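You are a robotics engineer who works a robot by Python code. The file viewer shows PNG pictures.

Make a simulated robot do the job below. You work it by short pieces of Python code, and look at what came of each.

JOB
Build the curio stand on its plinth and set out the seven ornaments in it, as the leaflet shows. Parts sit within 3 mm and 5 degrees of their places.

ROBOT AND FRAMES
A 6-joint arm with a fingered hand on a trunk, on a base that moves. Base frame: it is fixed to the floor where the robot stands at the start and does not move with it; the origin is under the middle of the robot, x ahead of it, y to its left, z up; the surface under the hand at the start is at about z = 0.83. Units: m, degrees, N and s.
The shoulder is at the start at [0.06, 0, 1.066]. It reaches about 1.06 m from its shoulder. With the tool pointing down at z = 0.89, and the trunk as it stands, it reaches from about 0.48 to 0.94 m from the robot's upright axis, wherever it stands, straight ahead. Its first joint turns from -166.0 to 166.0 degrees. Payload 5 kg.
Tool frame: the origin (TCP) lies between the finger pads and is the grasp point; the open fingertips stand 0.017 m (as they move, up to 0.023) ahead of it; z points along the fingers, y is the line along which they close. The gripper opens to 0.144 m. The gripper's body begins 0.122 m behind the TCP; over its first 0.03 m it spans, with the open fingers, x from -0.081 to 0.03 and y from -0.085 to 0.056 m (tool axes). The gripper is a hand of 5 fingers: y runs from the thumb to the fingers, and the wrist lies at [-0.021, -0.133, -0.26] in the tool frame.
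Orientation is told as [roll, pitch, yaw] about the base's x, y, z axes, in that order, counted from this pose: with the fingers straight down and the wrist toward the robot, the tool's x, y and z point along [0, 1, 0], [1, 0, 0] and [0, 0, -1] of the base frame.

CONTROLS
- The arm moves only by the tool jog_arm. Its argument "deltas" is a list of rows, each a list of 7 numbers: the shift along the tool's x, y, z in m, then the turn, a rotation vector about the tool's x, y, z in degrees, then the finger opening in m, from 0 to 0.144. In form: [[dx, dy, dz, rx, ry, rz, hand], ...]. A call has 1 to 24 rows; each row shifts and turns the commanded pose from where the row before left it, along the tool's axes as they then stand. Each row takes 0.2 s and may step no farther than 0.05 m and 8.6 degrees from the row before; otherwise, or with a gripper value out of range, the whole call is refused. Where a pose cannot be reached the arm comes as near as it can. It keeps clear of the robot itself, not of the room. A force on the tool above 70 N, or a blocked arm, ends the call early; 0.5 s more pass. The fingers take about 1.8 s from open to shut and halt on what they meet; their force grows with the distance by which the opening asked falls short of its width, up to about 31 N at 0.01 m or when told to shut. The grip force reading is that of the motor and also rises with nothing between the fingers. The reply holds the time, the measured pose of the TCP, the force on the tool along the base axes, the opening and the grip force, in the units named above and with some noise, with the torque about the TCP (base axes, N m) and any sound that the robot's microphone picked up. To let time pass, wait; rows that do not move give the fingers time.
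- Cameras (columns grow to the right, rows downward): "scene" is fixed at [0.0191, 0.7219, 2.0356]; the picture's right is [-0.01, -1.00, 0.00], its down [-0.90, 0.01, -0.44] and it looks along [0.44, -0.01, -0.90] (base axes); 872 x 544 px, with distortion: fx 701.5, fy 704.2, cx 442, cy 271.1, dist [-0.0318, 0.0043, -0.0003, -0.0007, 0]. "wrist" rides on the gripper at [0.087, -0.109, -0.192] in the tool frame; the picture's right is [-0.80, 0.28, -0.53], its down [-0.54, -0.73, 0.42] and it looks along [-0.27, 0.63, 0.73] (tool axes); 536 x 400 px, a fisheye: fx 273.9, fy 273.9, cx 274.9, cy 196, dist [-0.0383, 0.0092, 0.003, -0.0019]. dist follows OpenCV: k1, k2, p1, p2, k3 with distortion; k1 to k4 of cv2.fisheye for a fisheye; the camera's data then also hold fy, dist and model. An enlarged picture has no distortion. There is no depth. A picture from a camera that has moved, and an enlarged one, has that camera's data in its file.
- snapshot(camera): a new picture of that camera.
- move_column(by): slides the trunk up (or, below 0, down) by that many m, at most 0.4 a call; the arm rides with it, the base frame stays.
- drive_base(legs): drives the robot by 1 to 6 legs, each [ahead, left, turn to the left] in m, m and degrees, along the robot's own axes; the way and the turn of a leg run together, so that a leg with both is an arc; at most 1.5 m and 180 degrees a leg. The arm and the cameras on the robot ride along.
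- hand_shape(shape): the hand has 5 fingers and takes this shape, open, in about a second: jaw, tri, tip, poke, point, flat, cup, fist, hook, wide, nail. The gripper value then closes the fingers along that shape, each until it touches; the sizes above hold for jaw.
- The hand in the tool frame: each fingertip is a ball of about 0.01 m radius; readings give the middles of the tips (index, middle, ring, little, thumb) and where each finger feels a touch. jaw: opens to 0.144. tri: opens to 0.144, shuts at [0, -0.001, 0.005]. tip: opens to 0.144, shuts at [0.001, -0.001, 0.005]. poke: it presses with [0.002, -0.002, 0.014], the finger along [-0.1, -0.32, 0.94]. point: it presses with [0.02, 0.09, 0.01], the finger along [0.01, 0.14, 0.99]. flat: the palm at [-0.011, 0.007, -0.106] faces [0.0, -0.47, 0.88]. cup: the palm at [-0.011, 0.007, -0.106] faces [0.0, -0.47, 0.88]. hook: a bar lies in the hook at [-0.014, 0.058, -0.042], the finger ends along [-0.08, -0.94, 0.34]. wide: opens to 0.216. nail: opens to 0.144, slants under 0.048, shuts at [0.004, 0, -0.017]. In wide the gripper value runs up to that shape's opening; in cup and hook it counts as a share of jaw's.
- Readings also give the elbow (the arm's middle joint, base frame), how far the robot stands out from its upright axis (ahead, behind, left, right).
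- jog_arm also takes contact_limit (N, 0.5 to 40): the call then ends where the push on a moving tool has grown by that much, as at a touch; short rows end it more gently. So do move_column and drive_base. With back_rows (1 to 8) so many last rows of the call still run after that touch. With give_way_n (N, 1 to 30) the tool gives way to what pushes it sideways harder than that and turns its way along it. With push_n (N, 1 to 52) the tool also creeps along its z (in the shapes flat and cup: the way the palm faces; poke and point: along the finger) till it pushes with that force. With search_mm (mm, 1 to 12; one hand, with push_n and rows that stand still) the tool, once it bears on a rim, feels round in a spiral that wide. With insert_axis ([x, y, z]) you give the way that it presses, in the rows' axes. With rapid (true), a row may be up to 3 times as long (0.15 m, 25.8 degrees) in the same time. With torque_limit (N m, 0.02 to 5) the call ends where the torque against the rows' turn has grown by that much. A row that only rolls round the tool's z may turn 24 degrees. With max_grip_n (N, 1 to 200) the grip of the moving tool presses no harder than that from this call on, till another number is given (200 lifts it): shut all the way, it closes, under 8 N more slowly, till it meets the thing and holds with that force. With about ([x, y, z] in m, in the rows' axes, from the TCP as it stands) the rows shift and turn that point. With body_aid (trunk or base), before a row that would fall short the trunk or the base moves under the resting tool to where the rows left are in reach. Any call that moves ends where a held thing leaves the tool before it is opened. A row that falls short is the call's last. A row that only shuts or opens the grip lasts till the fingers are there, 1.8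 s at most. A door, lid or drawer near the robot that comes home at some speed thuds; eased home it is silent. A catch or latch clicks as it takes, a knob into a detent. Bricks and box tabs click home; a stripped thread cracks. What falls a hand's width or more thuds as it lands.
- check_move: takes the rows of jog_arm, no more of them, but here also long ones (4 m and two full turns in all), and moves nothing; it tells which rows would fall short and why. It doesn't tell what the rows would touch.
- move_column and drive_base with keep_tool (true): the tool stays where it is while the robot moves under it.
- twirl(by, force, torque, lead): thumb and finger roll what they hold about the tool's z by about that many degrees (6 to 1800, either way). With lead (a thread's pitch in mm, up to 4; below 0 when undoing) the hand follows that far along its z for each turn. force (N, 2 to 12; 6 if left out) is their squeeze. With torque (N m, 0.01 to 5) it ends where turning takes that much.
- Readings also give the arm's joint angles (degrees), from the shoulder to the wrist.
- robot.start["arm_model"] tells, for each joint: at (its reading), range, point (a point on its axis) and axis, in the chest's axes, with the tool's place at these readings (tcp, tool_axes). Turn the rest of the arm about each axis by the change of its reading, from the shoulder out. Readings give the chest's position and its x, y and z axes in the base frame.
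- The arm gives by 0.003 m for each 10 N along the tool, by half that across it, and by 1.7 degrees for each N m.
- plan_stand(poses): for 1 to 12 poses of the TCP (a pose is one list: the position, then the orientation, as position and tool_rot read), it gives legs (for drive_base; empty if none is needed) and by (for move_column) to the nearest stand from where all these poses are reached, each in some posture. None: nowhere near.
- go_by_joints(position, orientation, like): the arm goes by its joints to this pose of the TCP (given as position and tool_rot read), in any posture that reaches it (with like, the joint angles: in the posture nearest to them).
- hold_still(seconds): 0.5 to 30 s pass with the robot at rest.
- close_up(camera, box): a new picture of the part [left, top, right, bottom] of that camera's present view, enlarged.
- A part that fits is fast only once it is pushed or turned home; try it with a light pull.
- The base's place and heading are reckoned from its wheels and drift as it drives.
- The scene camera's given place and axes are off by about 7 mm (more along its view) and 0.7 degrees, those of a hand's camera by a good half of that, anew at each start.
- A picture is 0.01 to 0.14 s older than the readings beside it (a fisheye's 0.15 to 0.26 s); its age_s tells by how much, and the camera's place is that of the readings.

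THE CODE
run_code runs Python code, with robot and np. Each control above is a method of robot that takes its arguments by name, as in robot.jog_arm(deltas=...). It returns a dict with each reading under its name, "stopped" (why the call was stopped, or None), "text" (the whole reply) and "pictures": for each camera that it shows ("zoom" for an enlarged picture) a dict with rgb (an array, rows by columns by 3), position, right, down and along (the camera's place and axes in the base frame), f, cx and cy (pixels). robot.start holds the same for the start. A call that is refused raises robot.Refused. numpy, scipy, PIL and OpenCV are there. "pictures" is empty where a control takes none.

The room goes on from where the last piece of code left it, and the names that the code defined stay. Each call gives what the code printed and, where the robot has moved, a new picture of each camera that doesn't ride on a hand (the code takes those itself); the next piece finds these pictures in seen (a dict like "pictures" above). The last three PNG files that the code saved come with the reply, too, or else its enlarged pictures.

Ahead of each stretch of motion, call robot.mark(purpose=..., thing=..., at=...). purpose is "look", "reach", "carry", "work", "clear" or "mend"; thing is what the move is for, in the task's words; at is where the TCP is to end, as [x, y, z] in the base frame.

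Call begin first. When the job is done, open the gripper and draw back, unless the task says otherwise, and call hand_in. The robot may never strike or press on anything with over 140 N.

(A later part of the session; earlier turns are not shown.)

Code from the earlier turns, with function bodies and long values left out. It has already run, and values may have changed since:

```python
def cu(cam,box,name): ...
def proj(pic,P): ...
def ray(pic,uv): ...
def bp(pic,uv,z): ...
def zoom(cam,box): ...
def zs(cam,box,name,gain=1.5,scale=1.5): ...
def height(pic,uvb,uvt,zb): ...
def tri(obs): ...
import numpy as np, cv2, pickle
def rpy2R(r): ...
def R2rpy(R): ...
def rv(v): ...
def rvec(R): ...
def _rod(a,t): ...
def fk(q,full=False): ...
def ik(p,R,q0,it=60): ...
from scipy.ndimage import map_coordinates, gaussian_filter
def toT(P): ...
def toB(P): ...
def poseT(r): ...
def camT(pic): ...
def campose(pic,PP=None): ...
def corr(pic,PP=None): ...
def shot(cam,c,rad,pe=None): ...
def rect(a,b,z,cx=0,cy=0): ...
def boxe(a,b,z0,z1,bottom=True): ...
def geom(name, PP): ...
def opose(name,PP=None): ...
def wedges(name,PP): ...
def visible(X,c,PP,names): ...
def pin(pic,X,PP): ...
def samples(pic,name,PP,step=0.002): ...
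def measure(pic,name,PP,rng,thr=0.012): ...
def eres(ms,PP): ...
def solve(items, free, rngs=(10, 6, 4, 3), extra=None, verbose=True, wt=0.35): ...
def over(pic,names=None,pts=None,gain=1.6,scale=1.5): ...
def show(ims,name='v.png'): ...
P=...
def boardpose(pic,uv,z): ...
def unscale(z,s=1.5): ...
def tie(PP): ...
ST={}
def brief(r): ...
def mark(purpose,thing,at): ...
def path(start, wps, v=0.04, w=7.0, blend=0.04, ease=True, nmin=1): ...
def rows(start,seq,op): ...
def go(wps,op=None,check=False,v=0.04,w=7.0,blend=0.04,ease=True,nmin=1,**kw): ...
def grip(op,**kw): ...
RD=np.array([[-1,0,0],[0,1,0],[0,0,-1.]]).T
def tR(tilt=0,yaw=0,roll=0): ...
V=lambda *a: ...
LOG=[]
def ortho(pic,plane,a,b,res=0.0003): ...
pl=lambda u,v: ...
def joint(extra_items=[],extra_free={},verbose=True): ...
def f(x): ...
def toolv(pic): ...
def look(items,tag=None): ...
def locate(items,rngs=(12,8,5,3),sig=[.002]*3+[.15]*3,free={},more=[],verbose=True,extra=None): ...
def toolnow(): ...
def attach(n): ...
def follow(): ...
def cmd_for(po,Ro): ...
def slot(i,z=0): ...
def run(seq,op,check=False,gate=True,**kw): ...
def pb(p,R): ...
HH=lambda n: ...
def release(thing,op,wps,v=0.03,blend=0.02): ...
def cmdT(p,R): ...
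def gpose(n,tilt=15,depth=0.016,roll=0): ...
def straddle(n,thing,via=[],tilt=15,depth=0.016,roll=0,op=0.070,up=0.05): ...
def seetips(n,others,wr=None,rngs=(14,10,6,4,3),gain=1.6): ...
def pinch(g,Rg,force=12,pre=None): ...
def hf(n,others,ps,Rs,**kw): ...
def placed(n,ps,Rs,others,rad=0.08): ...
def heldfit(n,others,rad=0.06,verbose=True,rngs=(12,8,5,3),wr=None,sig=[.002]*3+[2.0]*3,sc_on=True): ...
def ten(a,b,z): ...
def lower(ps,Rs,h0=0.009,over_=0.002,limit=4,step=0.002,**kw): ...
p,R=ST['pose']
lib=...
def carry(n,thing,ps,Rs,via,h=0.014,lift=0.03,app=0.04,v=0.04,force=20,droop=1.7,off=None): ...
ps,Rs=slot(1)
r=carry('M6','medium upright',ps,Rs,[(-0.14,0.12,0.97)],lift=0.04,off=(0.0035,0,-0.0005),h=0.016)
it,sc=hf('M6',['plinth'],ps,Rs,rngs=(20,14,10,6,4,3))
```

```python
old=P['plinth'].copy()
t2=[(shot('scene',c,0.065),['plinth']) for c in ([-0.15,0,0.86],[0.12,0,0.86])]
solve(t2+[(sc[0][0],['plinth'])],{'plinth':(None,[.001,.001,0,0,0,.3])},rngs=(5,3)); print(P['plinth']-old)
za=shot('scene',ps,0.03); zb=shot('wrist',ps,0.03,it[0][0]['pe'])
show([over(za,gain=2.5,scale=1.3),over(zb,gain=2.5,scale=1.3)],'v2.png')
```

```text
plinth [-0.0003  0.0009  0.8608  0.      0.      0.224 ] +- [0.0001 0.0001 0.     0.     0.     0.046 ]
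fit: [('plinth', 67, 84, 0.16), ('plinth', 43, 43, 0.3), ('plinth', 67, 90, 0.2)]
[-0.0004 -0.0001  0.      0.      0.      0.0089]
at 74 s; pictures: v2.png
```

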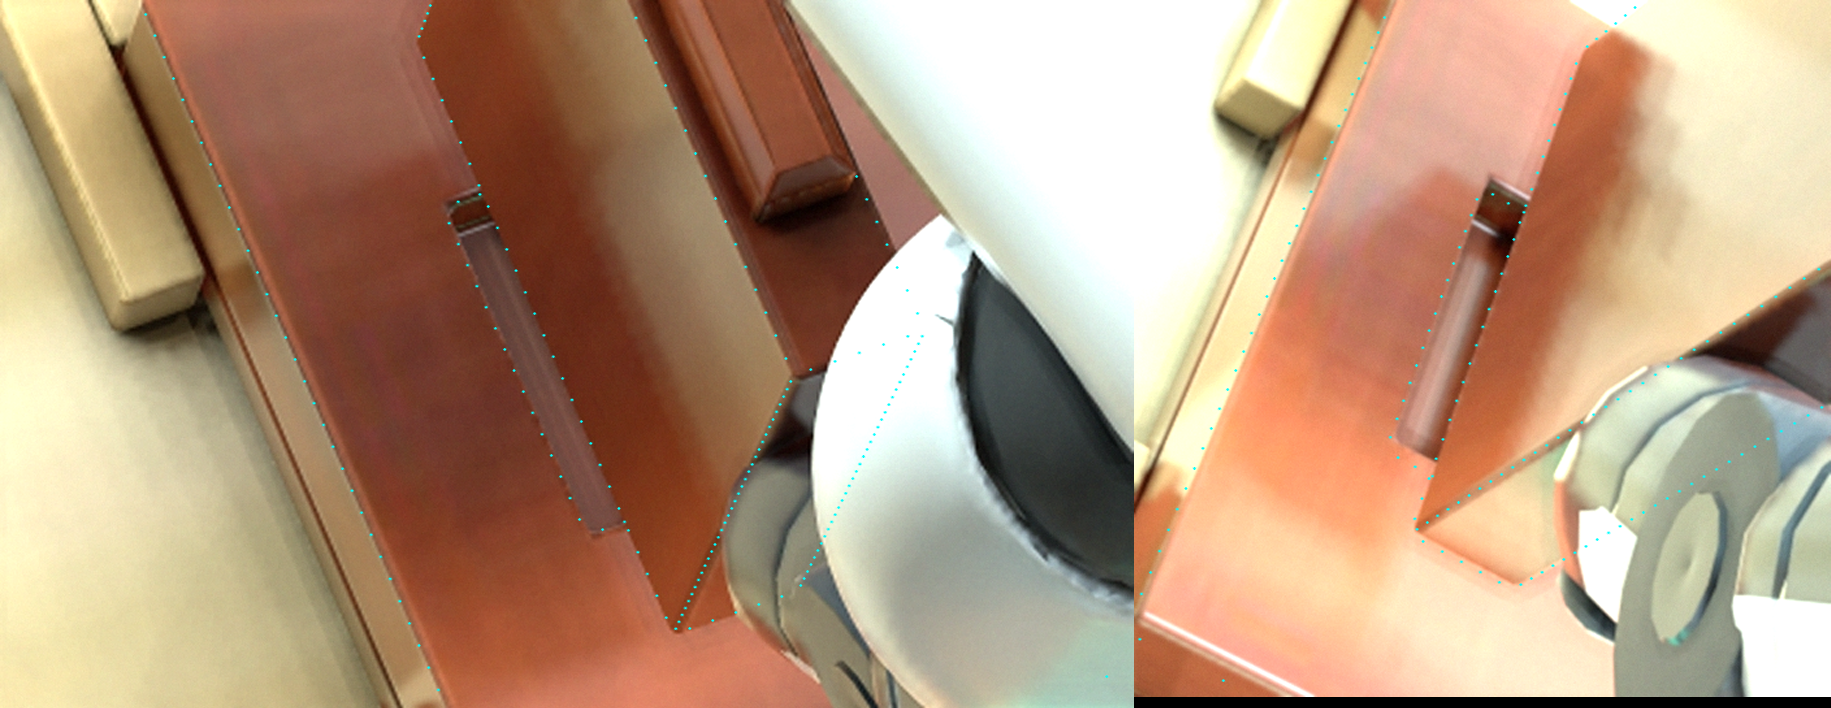

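```python
lib=r'''
def refit(n,its,ps,Rs,rngs=(8,5,3)):
    k=[p['pe'] for p,_ in its if 'pe' in p][0]
    solve(its,{k:(None,[.002]*3+[.15]*3),n:(None,[.002]*3+[2]*3)},rngs=rngs)
    p,R=toolv([p for p,_ in its if 'pe' in p][0]); ST['off']=p-ST['pose'][0]; ST['offR']=rvec(R@ST['pose'][1].T); ST['tv']=(p,R); attach(n)
    po,Ro=opose(n); print('OFFSET',(po-ps)@Rs,rvec(Rs.T@Ro),'off',ST['off'])
'''
open('lib4.py','a').write(lib); exec(lib)
ps,Rs=slot(1)
zc=shot('wrist',[-0.28,0.06,0.85],0.05,it[0][0]['pe'])
refit('M6',it+sc+[(za,['M6','plinth']),(zb,['M6','plinth']),(zc,['bL'])],ps,Rs)
r=lower(ps,Rs)
it,sc=hf('M6',['plinth'],ps,Rs,rngs=(20,14,10,6,4,3))
```

```text
pe17 [ 0.0022  0.0015 -0.0019 -0.1989 -0.0917  0.1213] +- [0.0005 0.0005 0.0004 0.1152 0.0822 0.0597]
M6 [-0.1501 -0.0016  0.8757 -0.7982 -0.3866 -0.2735] +- [0.0001 0.0002 0.0004 0.1488 0.0645 0.108 ]
fit: [('M6', 119, 184, 0.59), ('plinth', 64, 74, 0.5), ('plinth', 49, 50, 0.53), ('M6', 124, 186, 0.35), ('plinth', 67, 93, 0.19), ('M6', 85, 135, 0.56), ('plinth', 51, 52, 0.34), ('M6', 61, 98, 0.74), ('plinth', 55, 56, 0.83), ('bL', 134, 140, 0.67)]
OFFSET [ 0.0009 -0.0019  0.0149] [-0.799  -0.385  -0.4975] off [ 0.004  -0.0014 -0.0015]
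t=75.7 stop: None | p [-0.1523  0.0005  0.9167] F [ 0.1 -0.3  2.5] open 0.0508 grip 19.3 tips [0.0002, 0.0353, 0.0045] [-0.0003, -0.0356, 0.0038] q [-6.6, -15.8, 0.0, 129.1, -18.7, 22.3, 10.8]
   > touch: [[0.0006, 0.0304, 0.0042], -, -, -, [0.0, -0.0273, 0.0073]]
pe18 [ 0.0021  0.0005 -0.0003 -0.2636 -0.2657  0.2769] +- [0.0006 0.0007 0.0011 0.1324 0.1129 0.1199]
M6 [-0.1507 -0.      0.8605  0.0117 -0.2995  0.2934] +- [0.0003 0.0003 0.0009 0.2395 0.1194 0.1747]
fit: [('M6', 130, 184, 0.47), ('plinth', 50, 52, 1.0), ('plinth', 29, 29, 0.16), ('M6', 132, 186, 0.37), ('plinth', 47, 72, 0.11)]
tool seen [-0.15    0.0003  0.9135] seen-cmd [ 0.0048 -0.0007 -0.0011] [-0.0803 -0.1453  0.2847] read-cmd [ 0.0025 -0.0005  0.0021]
OFFSET [ 0.0004 -0.0003 -0.0003] [ 0.0111 -0.2995  0.0694] rel [ 0.0006 -0.0103  0.0519]
at 76 s; pictures: scene, v1.png
```

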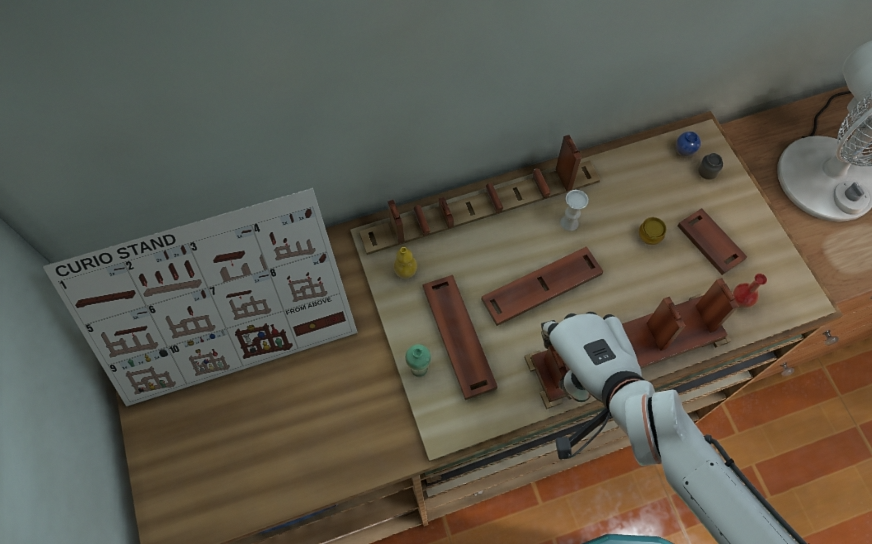

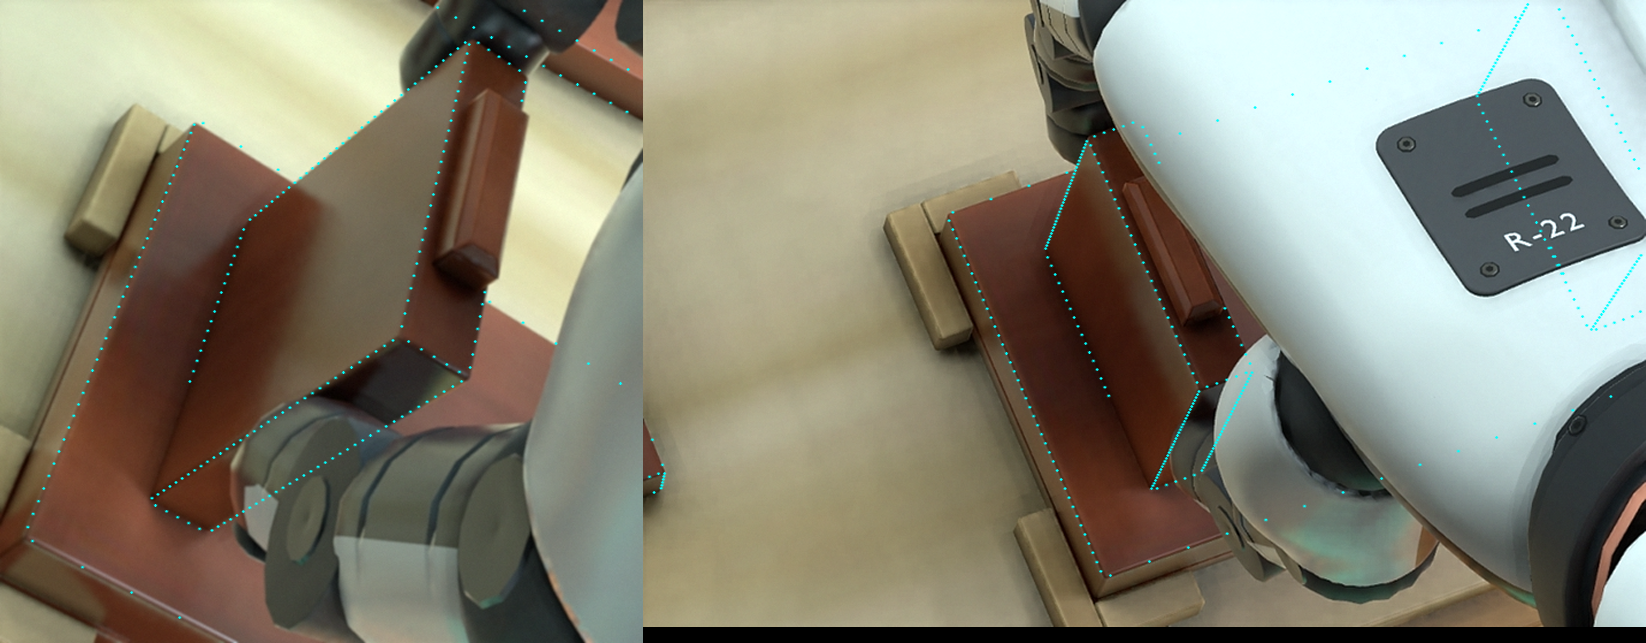

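```python
p,R=ST['pose']
r=release('medium upright',0.068,[(p+V(0,0,0.08),R)])
placed('M6',ps,Rs,['plinth'])
po,Ro=opose('bS')
mark('reach','short board',po+V(0,0,0.003))
r=robot.hand_shape(shape='tri'); ST['r']=r; ST['op']=0.144; print(r['fingertips'],r['opening'])
Rg=tR(0,P['bS'][5]); ST['off']=V(0.006,0,-0.001)
g,Rc_=cmdT(po+V(0,0,0.012),Rg)
wp=[(V(-0.10,0.12,1.02),tR(5,-10)),(g+V(-0.03,0,0.11),Rc_),(g+V(0,0,0.05),Rc_),(g,Rc_)]
go(wp,0.085,check=True,blend=0.04)
for a in path(ST['pose'],wp): print(np.round(a[0],3),end=' ')
```

```text
t=78.5 stop: None | p [-0.1524  0.0015  0.995 ] F [ 0.1 -0.1 -0.6] open 0.0674 grip 0.0 tips [0.0003, 0.0438, 0.0054] [0.0003, -0.0451, 0.0047] q [-6.5, -18.6, 0.0, 120.3, -17.3, 35.6, 1.9]
PLACED M6 [ 0.0003 -0.0003  0.    ] [ 0.0225 -0.0491  0.1458]
[[0.0116, 0.0822, 0.0041], [-0.0119, 0.0735, 0.0062], [-0.0355, -0.0104, -0.0791], [-0.0521, -0.0111, -0.0886], [0.0003, -0.082, 0.0031]] 0.1331
18 every row is in reach
fingertips at the last pose, as now bent (base frame): [[0.711, 0.132, 0.861], [0.688, 0.122, 0.861], [0.621, 0.184, 0.945], [0.606, 0.176, 0.954], [0.613, 0.264, 0.863]]
[-0.15   0.012  0.997] [-0.139  0.035  1.002] [-0.123  0.07   1.009] [-0.105  0.103  1.016] [-0.08   0.12   1.017] [-0.048  0.124  1.012] [-0.015  0.127  1.007] [0.017 0.129 1.003] [0.05  0.132 0.998] [0.083 0.134 0.993] [0.115 0.137 0.988] [0.148 0.139 0.983] [0.181 0.142 0.978] [0.21  0.144 0.967] [0.231 0.144 0.938] [0.243 0.144 0.901] [0.243 0.144 0.875] [0.243 0.144 0.863]
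at 80 s; pictures: scene, 273_zoom.png
```

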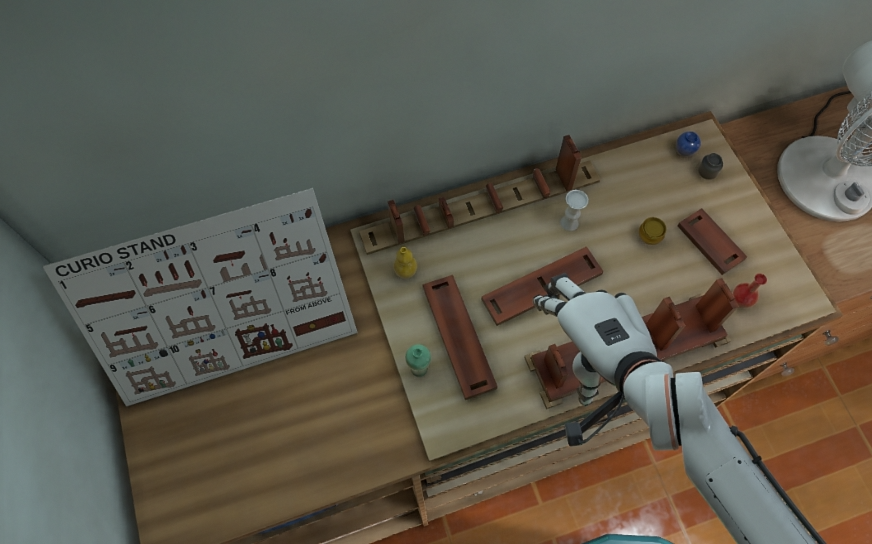

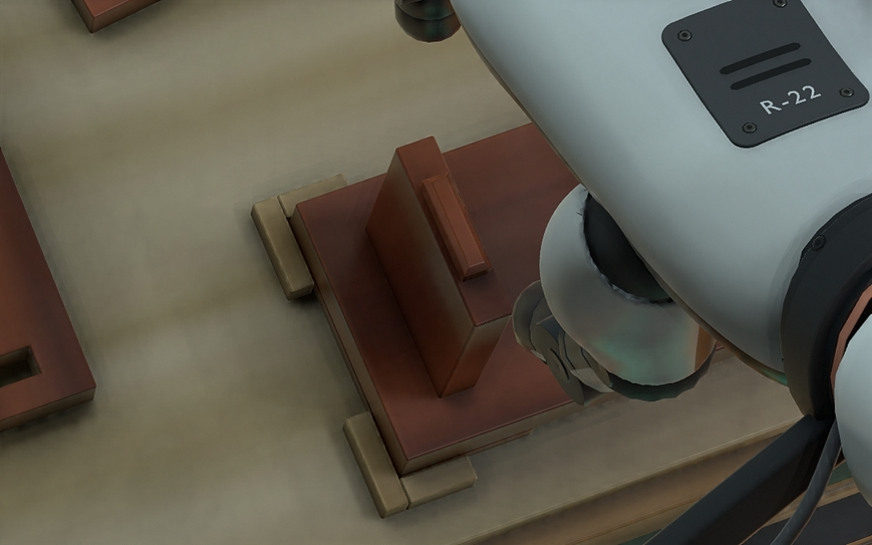

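```python
r=go(wp,0.085,blend=0.04)
lib=r'''
def seeboard(n,wr,rngs=(20,14,10,6,4,3)):
    po,Ro=opose(n); it=locate(wr,rngs=rngs,sig=[.003]*3+[.2]*3)
    p,R=ST['tv']; tips=p+np.array(ST['r']['fingertips'])@R.T; print('tips',(tips[[0,1,4]]-po)@Ro)
    show([over(a,None,tips[[0,1,4]],gain=1.5,scale=1.3) for a,_ in it],'v1.png'); return it
'''
open('lib4.py','a').write(lib); exec(lib)
it=seeboard('bS',[(po+Ro@V(-0.02,0,0),0.06,['bS']),(V(0.06,0.368,0.89),0.07,['T8'])])
```

```text
t=84.3 stop: None | p [0.2465 0.1459 0.8656] F [-0.4  0.7  0.4] open 0.0852 grip 0.1 tips [0.0122, 0.0517, 0.0058] [0.0005, -0.0542, 0.004] q [19.4, 34.5, 0.0, 69.9, -54.8, 68.8, 52.5]
pe19 [-0.0012  0.0009  0.0085 -0.2264 -0.1488  0.2354] +- [0.0007 0.0008 0.0009 0.1791 0.1862 0.1327]
fit: [('bS', 189, 285, 0.63)]
tool seen [0.2447 0.1448 0.875 ] seen-cmd [0.0012 0.0003 0.0116] [-0.0606 -0.2213  0.2083] read-cmd [0.003  0.0015 0.0022]
tips [[-0.0136  0.0472  0.0189]
 [ 0.0119  0.0474  0.018 ]
 [-0.002  -0.0587  0.0205]]
at 84 s; pictures: scene, v1.png
```

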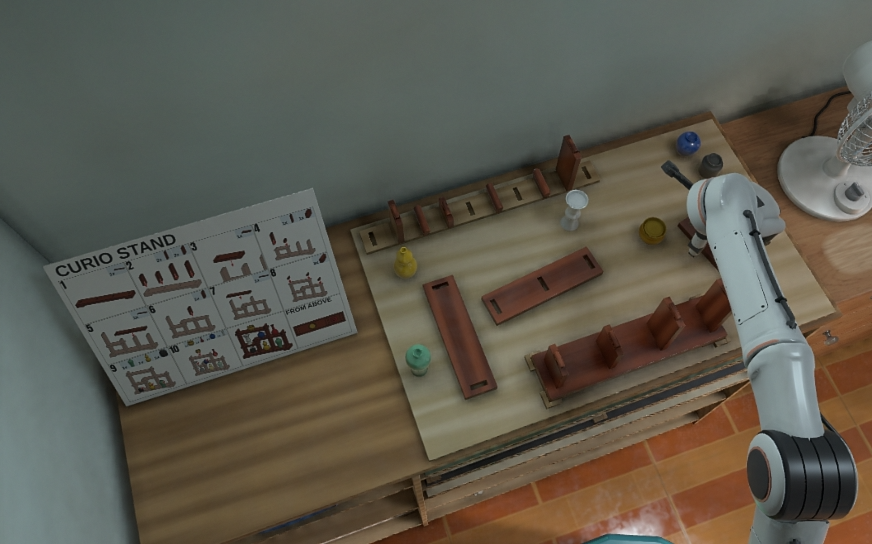

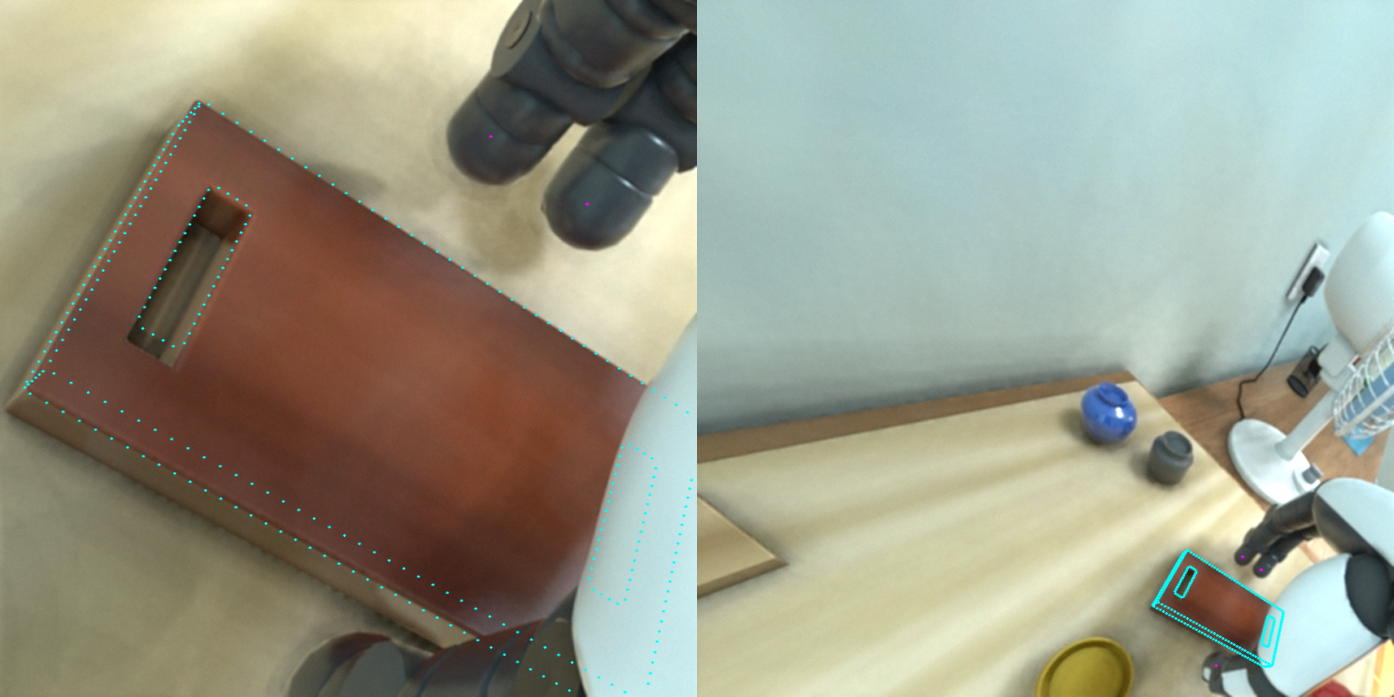

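```python
lib=r'''
def coarse(items,key,span=(.008,.008,.006),step=0.001,prior=0.012):
    # grid search over the translation of one parameter block (camera or part)
    G=np.stack(np.meshgrid(*[np.arange(-s,s+1e-9,step) for s in span],indexing='ij'),-1).reshape(-1,3); sc=np.zeros(len(G)); N=0
    for pic,ns in items:
        L=np.log(pic['rgb'].astype(np.float32)+12); sg=max(1.0,0.4*step*pic['f']/np.linalg.norm(campose(pic)[0]-P[ns[0]][:3])) if ns else 1
        L=gaussian_filter(L,(sg,sg,0)); gy,gx=np.gradient(L,axis=(0,1)); h,w=L.shape[:2]
        for n in ns:
            if key!=n and key!=pic.get('pe'): continue
            ids,ss,uv,t=samples(pic,n,P)
            if len(ids)==0: continue
            E=wedges(n,P); X=E[ids,0]+(E[ids,1]-E[ids,0])*ss[:,None]; nn=np.stack([-t[:,1],t[:,0]],-1)
            Y=(X[None]+(G[:,None] if key==n else -G[:,None])).reshape(-1,3); q,_=pin(pic,Y,P); q=np.round(q).astype(int)
            ok=(q[:,0]>=0)&(q[:,0]<w)&(q[:,1]>=0)&(q[:,1]<h); q=np.clip(q,0,[w-1,h-1]); nn=np.tile(nn,(len(G),1))
            d=gx[q[:,1],q[:,0]]*nn[:,:1]+gy[q[:,1],q[:,0]]*nn[:,1:]; dm=d.mean(1,keepdims=True)
            g=np.sqrt(dm[:,0]**2+4*((d-dm)**2).mean(1))*sg
            red=np.clip((L[q[:,1],q[:,0],0]-L[q[:,1],q[:,0],1])/0.12,0,1)
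            sc+=(np.tanh(g/0.06)*ok*red).reshape(len(G),-1).sum(1)
    sc*=np.exp(-0.5*(G**2).sum(1)/prior**2*0.3); b=G[sc.argmax()]; P[key]=P[key].copy(); P[key][:3]+=b; print('coarse',key,b); return b
def locate(items,rngs=(8,5,3),sig=[.002]*3+[.15]*3,free={},more=[],verbose=True,extra=None,span=(.007,.007,.005)):
    k,it=look(items); fr={k:(P[k].copy(),sig)}; fr.update({n:(P[n].copy() if m is None else m,s) for n,(m,s) in free.items()})
    st=[(p,[n for n in ns if n not in free]) for p,ns in it]
    if span is not None:
        b=coarse(st,k,span)
        for n in free:
            if n==ST.get('held'):
                P[n]=P[n].copy(); P[n][:3]+=b; coarse(it+more,n,(.005,.005,.004))
    solve(it+more,fr,rngs=rngs,verbose=verbose,extra=extra)
    p,R=toolv(it[0][0]); ST['off']=p-ST['pose'][0]; ST['offR']=rvec(R@ST['pose'][1].T); ST['tv']=(p,R)
    LOG[-1]['tv']=(p,R)
    print('tool seen',p,'seen-cmd',ST['off'],ST['offR'],'read-cmd',poseT(ST['r'])[0]-ST['pose'][0])
    return it
'''
open('lib4.py','a').write(lib); exec(lib)
LOG.pop(); ST['off']=V(0.005,0,0); ST['offR']=V(0.1,0.1,0.2)
it=seeboard('bS',[(po+Ro@V(-0.02,0,0),0.06,['bS'])],rngs=(8,5,3))
print(P['c_wrist'])
```

```text
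coarse pe19 [ 0.005  0.    -0.001]
pe19 [ 0.0096 -0.     -0.0045 -0.0511  0.1558  0.1845] +- [0.0006 0.0008 0.0009 0.1808 0.1862 0.1339]
fit: [('bS', 137, 253, 0.3)]
tool seen [0.2543 0.1443 0.8611] seen-cmd [ 0.0109 -0.0001 -0.0022] [0.1147 0.0834 0.1568] read-cmd [0.003  0.0015 0.0022]
tips [[-0.0108  0.0564  0.0049]
 [ 0.0147  0.0566  0.0038]
 [ 0.0007 -0.0495  0.0069]]
[-0.0017 -0.0002  0.0027  0.2202 -0.0927 -0.4124]
at 84 s; pictures: v1.png
```

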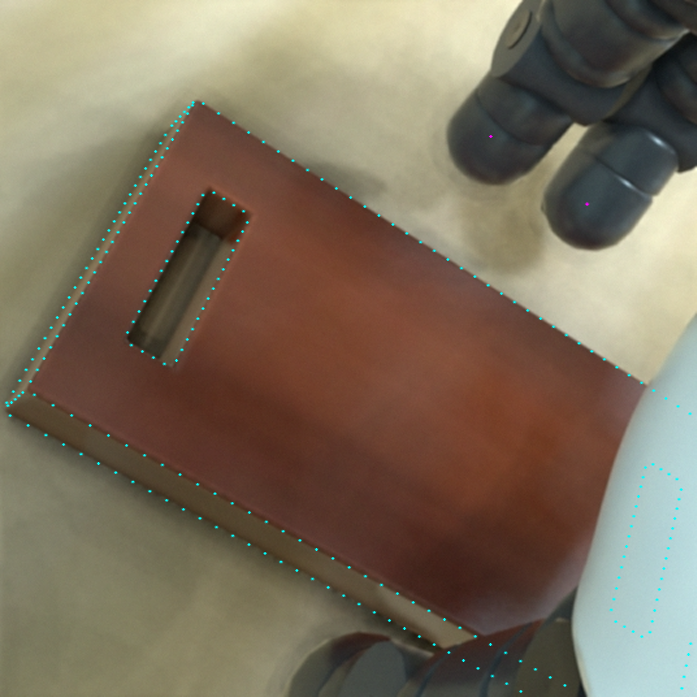

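```python
p,R=ST['pose']
d=Ro@V(-0.0012,-0.0040,0)
seq=[(p+d*f+V(0,0,-z),R) for f,z in ((0.6,0.003),(1,0.0055),(1,0.0075),(1,0.009),(1,0.0105))]
r=run(seq,0.072,contact_limit=2.5)
r=grip(0.0,max_grip_n=15); print(r['fingertips'])
it=seeboard('bS',[(po+Ro@V(-0.02,0,0),0.06,['bS'])],rngs=(8,5,3))
```

```text
t=85.6 stop: None | p [0.2412 0.1455 0.8554] F [-0.3  0.3  0. ] open 0.0715 grip 0.0 tips [0.0127, 0.0447, 0.005] [0.0001, -0.0466, 0.0041] q [19.0, 34.3, 0.0, 71.7, -55.1, 67.6, 54.4]
t=87.3 stop: None | p [0.2415 0.1457 0.8557] F [-0.2 -0.8  1. ] open 0.055 grip 15.0 tips [0.0122, 0.0363, 0.0057] [0.0003, -0.0394, 0.0042] q [19.0, 34.3, 0.0, 71.8, -55.2, 67.5, 54.6]
   > mean force: [0.2, -0.38, 0.88]
   > touch: [[0.0131, 0.0306, 0.0081], [-0.013, 0.0281, 0.0053], -, -, [0.0008, -0.0309, 0.0038]]
[[0.0122, 0.0363, 0.0057], [-0.0123, 0.0373, 0.0043], [-0.0351, -0.01, -0.0869], [-0.0512, -0.0101, -0.0959], [0.0003, -0.0394, 0.0042]]
coarse pe20 [0.001 0.    0.003]
pe20 [ 0.0146  0.0006 -0.0018 -0.1892  0.2141  0.0183] +- [0.0006 0.0007 0.0009 0.1829 0.1859 0.1477]
fit: [('bS', 131, 246, 0.4)]
tool seen [0.252  0.1443 0.8524] seen-cmd [ 0.0127 -0.0005 -0.0005] [0.1229 0.062  0.0985] read-cmd [0.0022 0.001  0.0028]
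tips [[-0.0113  0.0387 -0.0037]
 [ 0.0132  0.0396 -0.0025]
 [ 0.0004 -0.037  -0.0021]]
at 87 s; pictures: scene, v1.png
```

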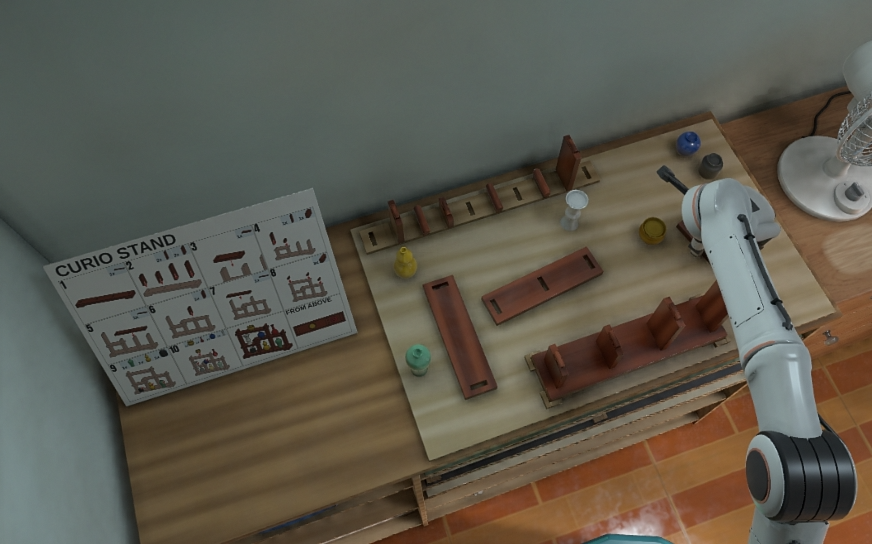

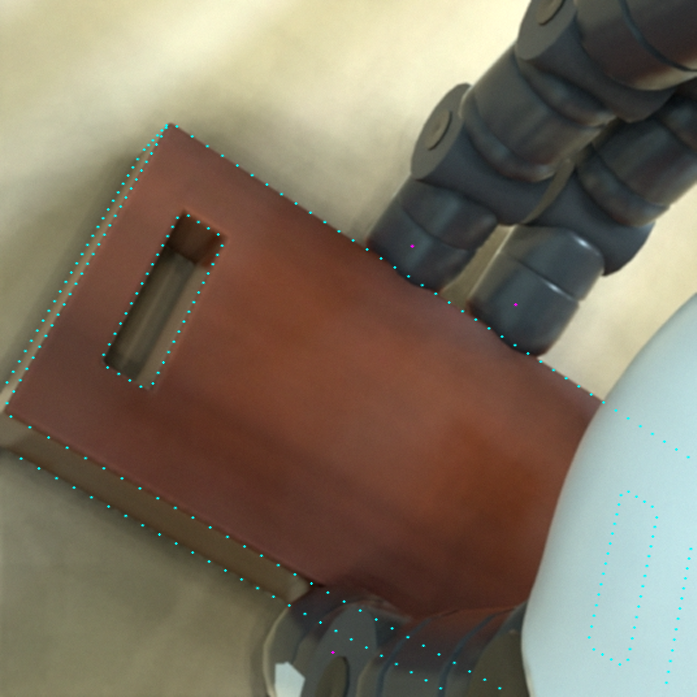

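```python
attach('bS'); print(ST['rel'][0],rvec(ST['rel'][1]@RD))
pt_=(opose('M6')[0]+opose('M9')[0])/2+V(0,0,HH('M6')+P['dim'][10]); Rs=opose('plinth')[1]
mark('carry','short board',pt_)
p,R=ST['pose']
r=run(path((p,R),[(p+V(0,0,0.014),R)],v=0.005,ease=False),0.0)
follow(); k,it=look([(P['bS'][:3]+opose('bS')[1]@V(-0.02,0,0),0.06,['bS'])])
solve(it,{'bS':(None,[.002]*3+[2]*3)},rngs=(10,6,4,3)); attach('bS'); print(ST['rel'][0],rvec(ST['rel'][1]@RD))
show(over(it[0][0],scale=1.3))
```

```text
[ 0.0008 -0.0024  0.002 ] [-0.1531 -0.2467 -0.1861]
t=88.2 stop: None | p [0.2428 0.1459 0.8692] F [ 0.1  0.5 -0.2] open 0.0544 grip 14.7 tips [0.0122, 0.0363, 0.0057] [0.0003, -0.0394, 0.0042] q [19.0, 34.0, 0.0, 70.2, -55.0, 69.3, 52.6]
   > touch: [[0.0118, 0.0293, 0.0063], [-0.0125, 0.0287, 0.0051], -, -, [0.001, -0.0317, 0.0041]]
bS [  0.2496   0.1444   0.8637  -0.2034  -0.8197 -75.8858] +- [0.0005 0.0001 0.001  0.7393 0.6852 0.3188]
fit: [('bS', 127, 251, 0.25)]
[ 0.0007 -0.0023  0.0027] [-0.4744 -0.9621 -0.4637]
at 88 s; pictures: scene, v.png
```

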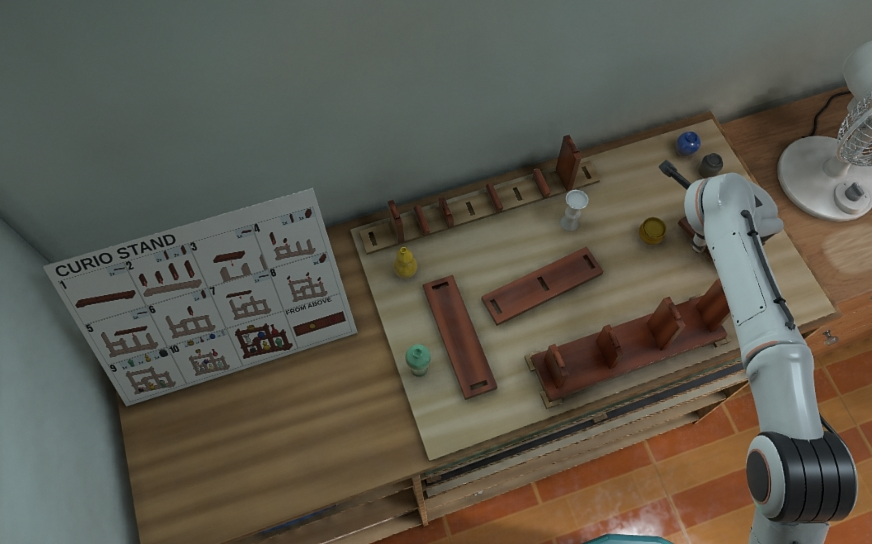

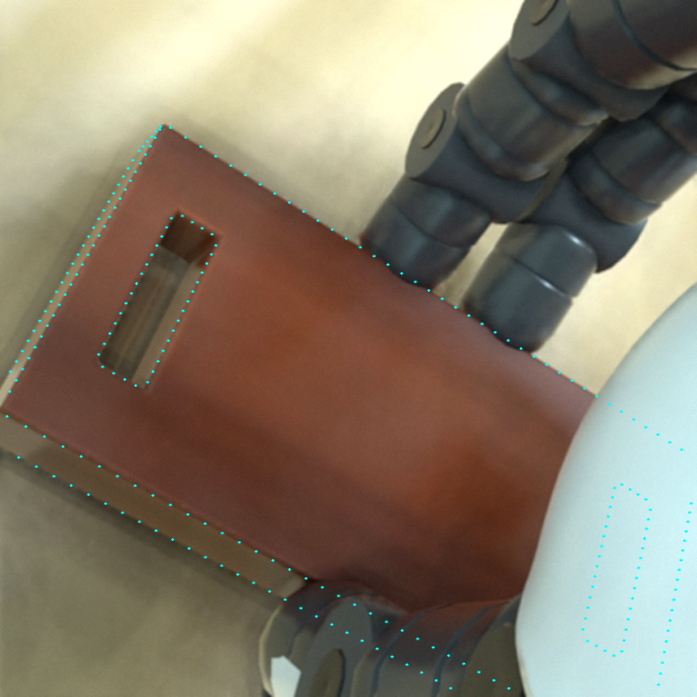

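```python
lib=r'''
def top(n): po,Ro=opose(n); return po+Ro@V(0,0,HH(n))
def boardtarget(ns):
    T_=np.array([top(n) for n in ns]); d=T_[-1]-T_[0]; yaw=np.degrees(np.arctan2(d[1],d[0]))
    print('tops',T_,'spacing',np.linalg.norm(np.diff(T_,axis=0),axis=1),'yaw',yaw,[round(P[n][5],2) for n in ns])
    return T_.mean(0)+V(0,0,P['dim'][10]),rv([0,0,yaw])
def recheck(ns,others=[]):
    for n in ns:
        old=P[n].copy(); sc=[(shot('scene',P[n][:3]+V(0,0,HH(n)/2),0.07),[n])]
        solve(sc,{n:(None,[.0007,.0007,.0002,1,1,1])},rngs=(6,4,3),verbose=False); print(n,P[n],P[n]-old)
def hfb(n,others,ps,Rs,wr,scs,rngs=(8,5,3),span=(.006,.006,.004)):
    follow(); sc=[(shot('scene',c,rad),[n]+others) for c,rad in scs]
    it=locate([(c,rad,[n]+others) for c,rad in wr],rngs=rngs,free={n:(None,[.002]*3+[1.5]*3)},more=sc,span=span)
    attach(n); po,Ro=opose(n); print('OFFSET',(po-ps)@Rs,rvec(Rs.T@Ro),'rel',ST['rel'][0])
    show([over(it[0][0],gain=1.5,scale=1.3),over(sc[0][0],gain=1.5,scale=1.15)],'v1.png'); return it,sc
'''
open('lib4.py','a').write(lib); exec(lib)
recheck(['M6','M9','T0'])
ps,Rs=boardtarget(['M6','M9'])
ST['off']=V(0.0045,-0.0005,-0.001); ST['offR']=V(0.1,0.1,0.2)
ph,Rh=cmd_for(ps+V(0,0,0.015),Rs); p,R=ST['pose']
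wp=[(p+V(-0.005,0,0.10),R),(V(0.10,0.15,0.99),rv([0,0,25])@R),(V(-0.09,0.11,1.0),Rh),(ph+V(0,0,0.035),Rh),(ph,Rh)]
r=go(wp,0.0,blend=0.035)
it,sc=hfb('bS',['M6','plinth'],ps,Rs,[(ps+V(-0.025,0,0),0.06),(ps+V(-0.05,0,-0.06),0.055)],[(ps+V(-0.03,0,-0.02),0.065)])
```

```text
M6 [-0.1508 -0.0001  0.8608  0.0649 -0.0693  0.4252] [ 0.0001 -0.0001  0.      0.0424 -0.0203  0.0553]
M9 [-0.05    0.0008  0.8609 -0.2723  0.0601  0.4256] [-0.     -0.      0.      0.0499 -0.1136 -0.1261]
T0 [ 0.0506  0.0009  0.861  -0.2927  0.207   0.4772] [ 0.      0.      0.     -0.0217  0.0614 -0.0794]
tops [[-0.1509 -0.0002  0.9309]
 [-0.0499  0.0011  0.931 ]] spacing [0.101] yaw 0.7535148021997087 [np.float64(0.43), np.float64(0.43)]
t=93.3 stop: None | p [-0.1015  0.0037  0.9658] F [-0.3 -0.2 -0.5] open 0.0542 grip 14.7 tips [0.013, 0.036, 0.006] [0.0003, -0.0394, 0.0042] q [2.2, -10.4, 0.0, 112.9, -9.1, 47.8, -16.5]
   > touch: [[0.0127, 0.0287, 0.0063], [-0.0132, 0.0293, 0.0063], -, -, [0.0004, -0.0309, 0.0037]]
coarse pe22 [ 0.    -0.001  0.   ]
coarse bS [0.    0.    0.001]
pe22 [ 0.0026  0.001   0.0005 -0.3598 -0.0372  0.2191] +- [0.0005 0.0005 0.0008 0.1017 0.0921 0.1002]
bS [-0.1006 -0.0003  0.9621 -0.2272  1.0027  0.7257] +- [0.0002 0.0002 0.0009 0.38   0.4065 0.1578]
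fit: [('bS', 141, 218, 0.6), ('M6', 107, 114, 1.1), ('plinth', 28, 34, 1.34), ('bS', 113, 135, 0.66), ('M6', 107, 114, 1.11), ('plinth', 40, 50, 1.48), ('bS', 163, 278, 0.84), ('M6', 137, 138, 0.45), ('plinth', 47, 58, 0.17)]
tool seen [-0.0997  0.0022  0.9647] seen-cmd [ 0.0044 -0.0011  0.0014] [-0.145   0.1996  0.2647] read-cmd [0.0026 0.0004 0.0025]
OFFSET [-0.0002 -0.0007  0.0174] [-0.2206  1.0042 -0.0278] rel [ 0.0008 -0.0025  0.0027]
at 93 s; pictures: scene, v1.png
```

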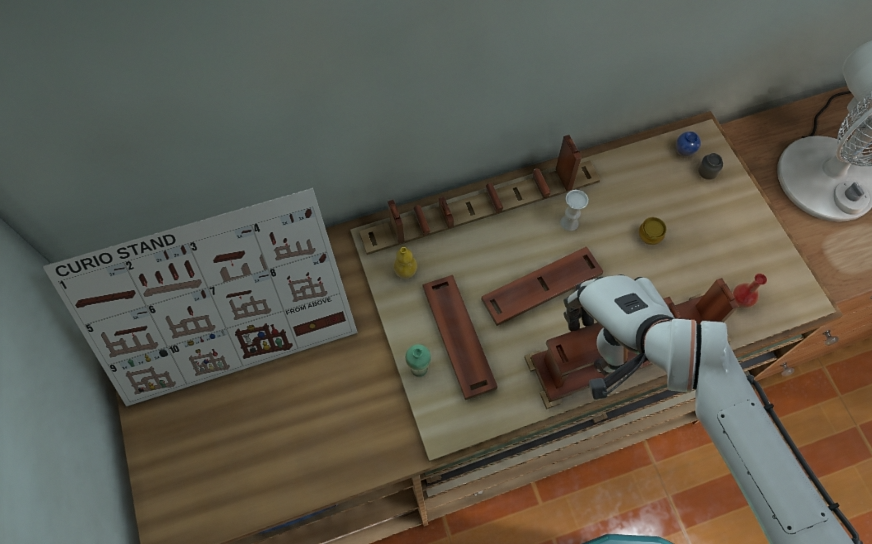

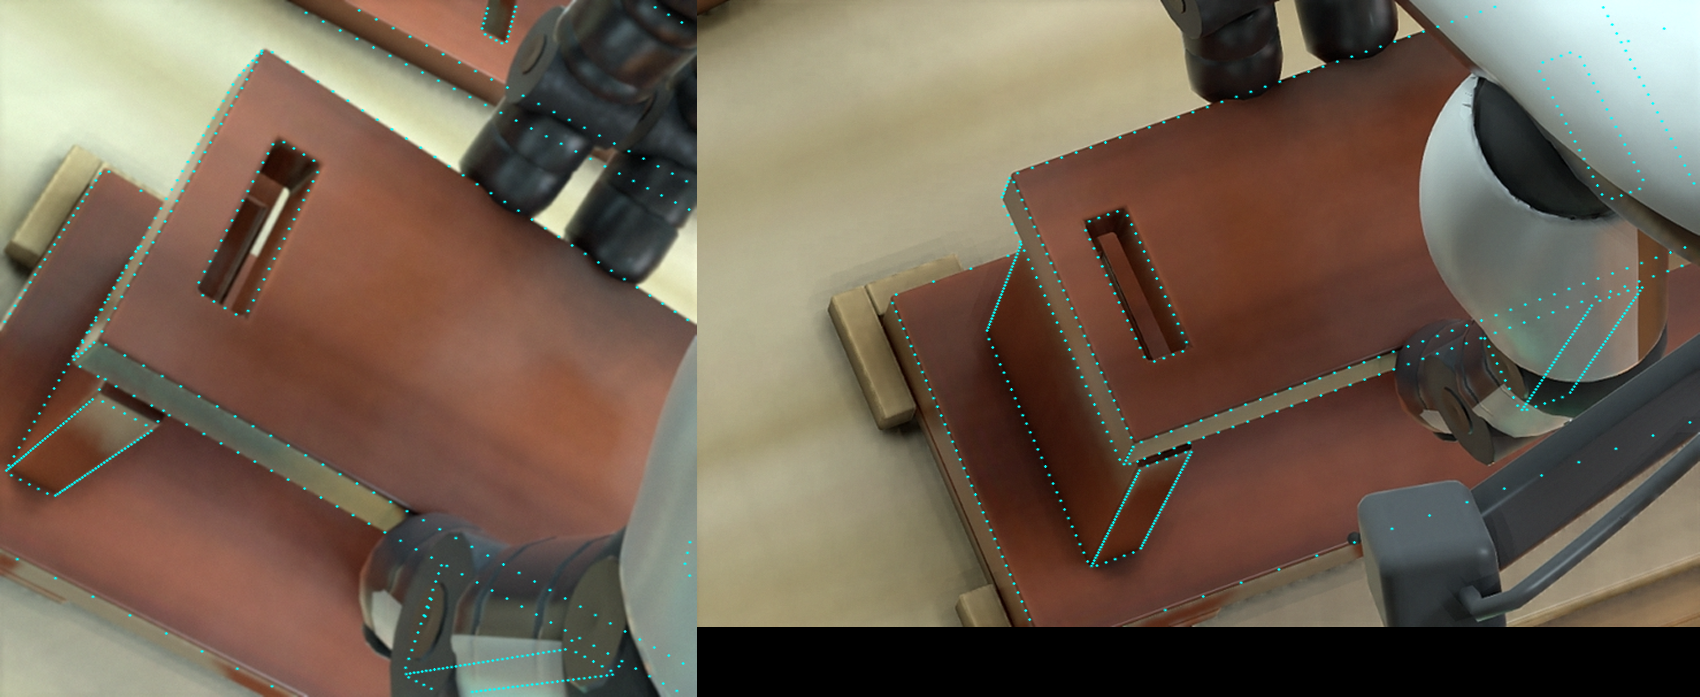

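```python
Rs=rv([0,0,0.55])
r=lower(ps,Rs,h0=0.0095,limit=4)
it,sc=hfb('bS',['M6','plinth'],ps,Rs,[(ps+V(-0.025,0,0),0.06),(ps+V(-0.05,0,-0.06),0.055)],[(ps+V(-0.03,0,-0.02),0.065)])
```

```text
t=95.5 stop: stopped in row 8: the force on the tool changed by as much as was asked; the commanded pose now lies on the row's line, as far along as the tool got | p [-0.1017  0.0052  0.9503] F [-0.4 -0.7  0.9] open 0.0543 grip 15.0 tips [0.013, 0.036, 0.006] [0.0003, -0.0394, 0.0042] q [1.6, -10.3, 0.0, 115.1, -9.9, 44.4, -14.3]
   > touch: [[0.0133, 0.0289, 0.0068], [-0.0125, 0.0292, 0.0056], -, -, [-0.0006, -0.0306, 0.0045]]
   > stopped in row 8: the force on the tool changed by as much as was asked; the commanded pose now lies on the row's line, as far along as the tool got
coarse pe23 [ 0.001  0.001 -0.002]
coarse bS [ 0.    -0.001  0.001]
pe23 [ 0.0017  0.0021  0.0015 -0.6474 -0.0875  0.0217] +- [0.0005 0.0005 0.0007 0.1055 0.0944 0.0996]
bS [-0.1003  0.0003  0.9482 -1.0683 -0.1091  0.3918] +- [0.0002 0.0002 0.0009 0.4024 0.3927 0.1573]
fit: [('bS', 137, 253, 0.34), ('M6', 99, 101, 0.84), ('plinth', 27, 34, 0.51), ('bS', 119, 151, 0.34), ('M6', 106, 107, 0.49), ('plinth', 50, 50, 0.54), ('bS', 162, 292, 0.56), ('M6', 123, 123, 0.61), ('plinth', 50, 58, 0.16)]
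tool seen [-0.0991  0.0038  0.9485] seen-cmd [ 0.0053 -0.0007  0.0007] [-0.1044  0.1052  0.1088] read-cmd [0.0027 0.0008 0.0024]
OFFSET [ 0.0001 -0.0002  0.0035] [-1.0688 -0.1039 -0.1582] rel [ 0.0012 -0.0035  0.0003]
at 96 s; pictures: scene, v1.png
```

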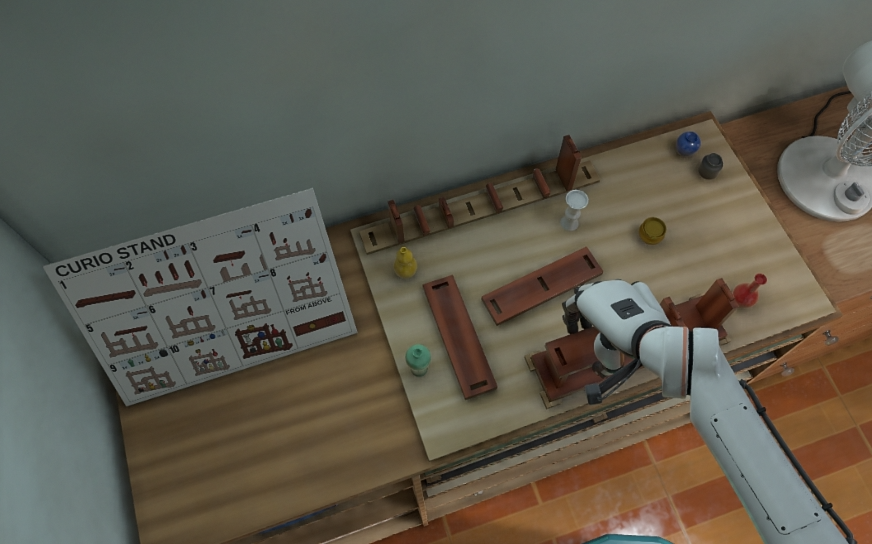

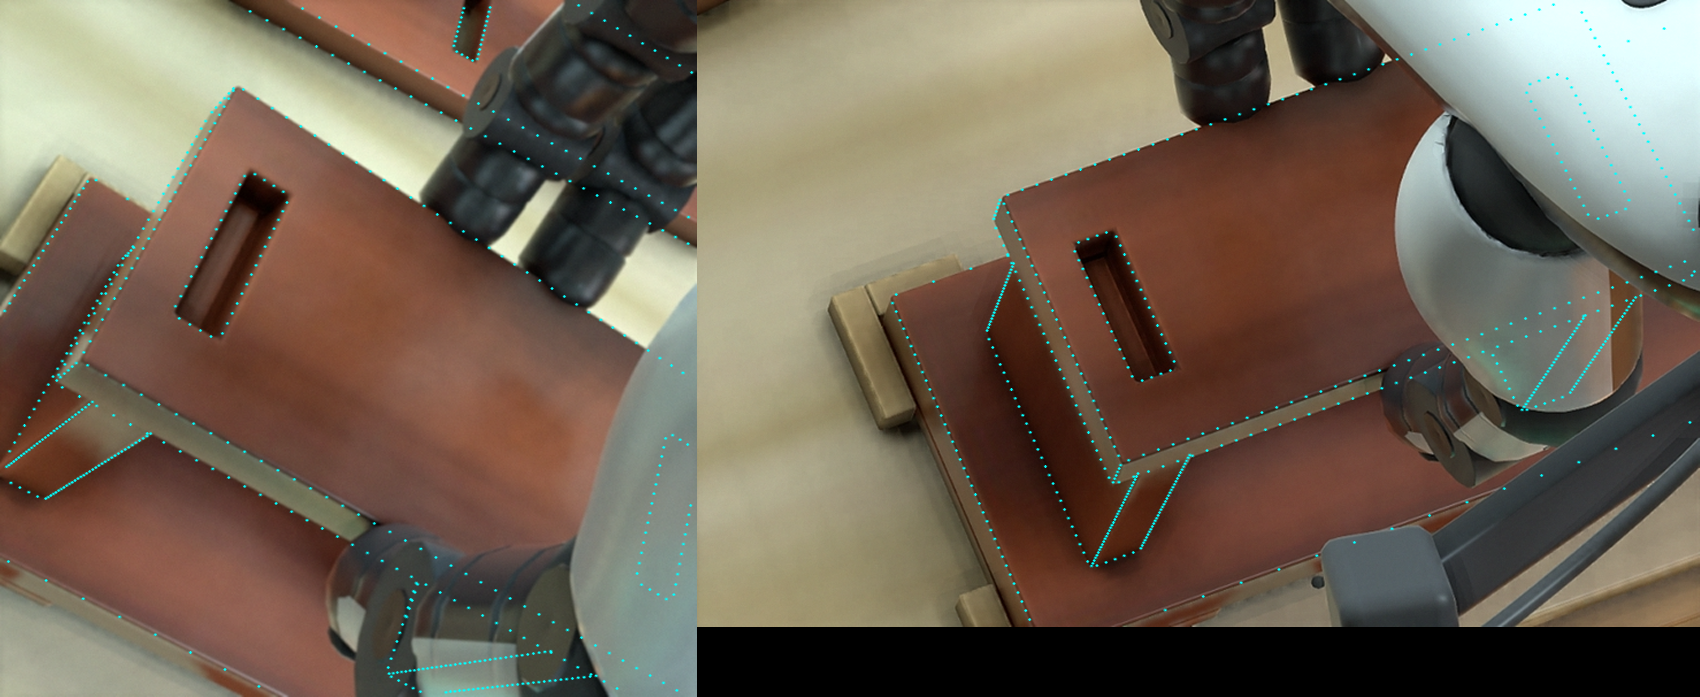

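```python
k=it[0][0]['pe']
za=shot('wrist',ps+V(-0.05,-0.025,-0.012),0.022,k); zb=shot('scene',ps+V(-0.05,-0.015,-0.01),0.03); zc=shot('wrist',ps+V(-0.05,0,0),0.022,k)
show([over(za,gain=2.2,scale=1.3),over(zb,gain=2.2,scale=1.2)],'v1.png')
show([over(zc,gain=2.5,scale=1.3),over(za,[],gain=2.2,scale=1.3)],'v2.png')
```

```text
at 96 s; pictures: v1.png, v2.png
```

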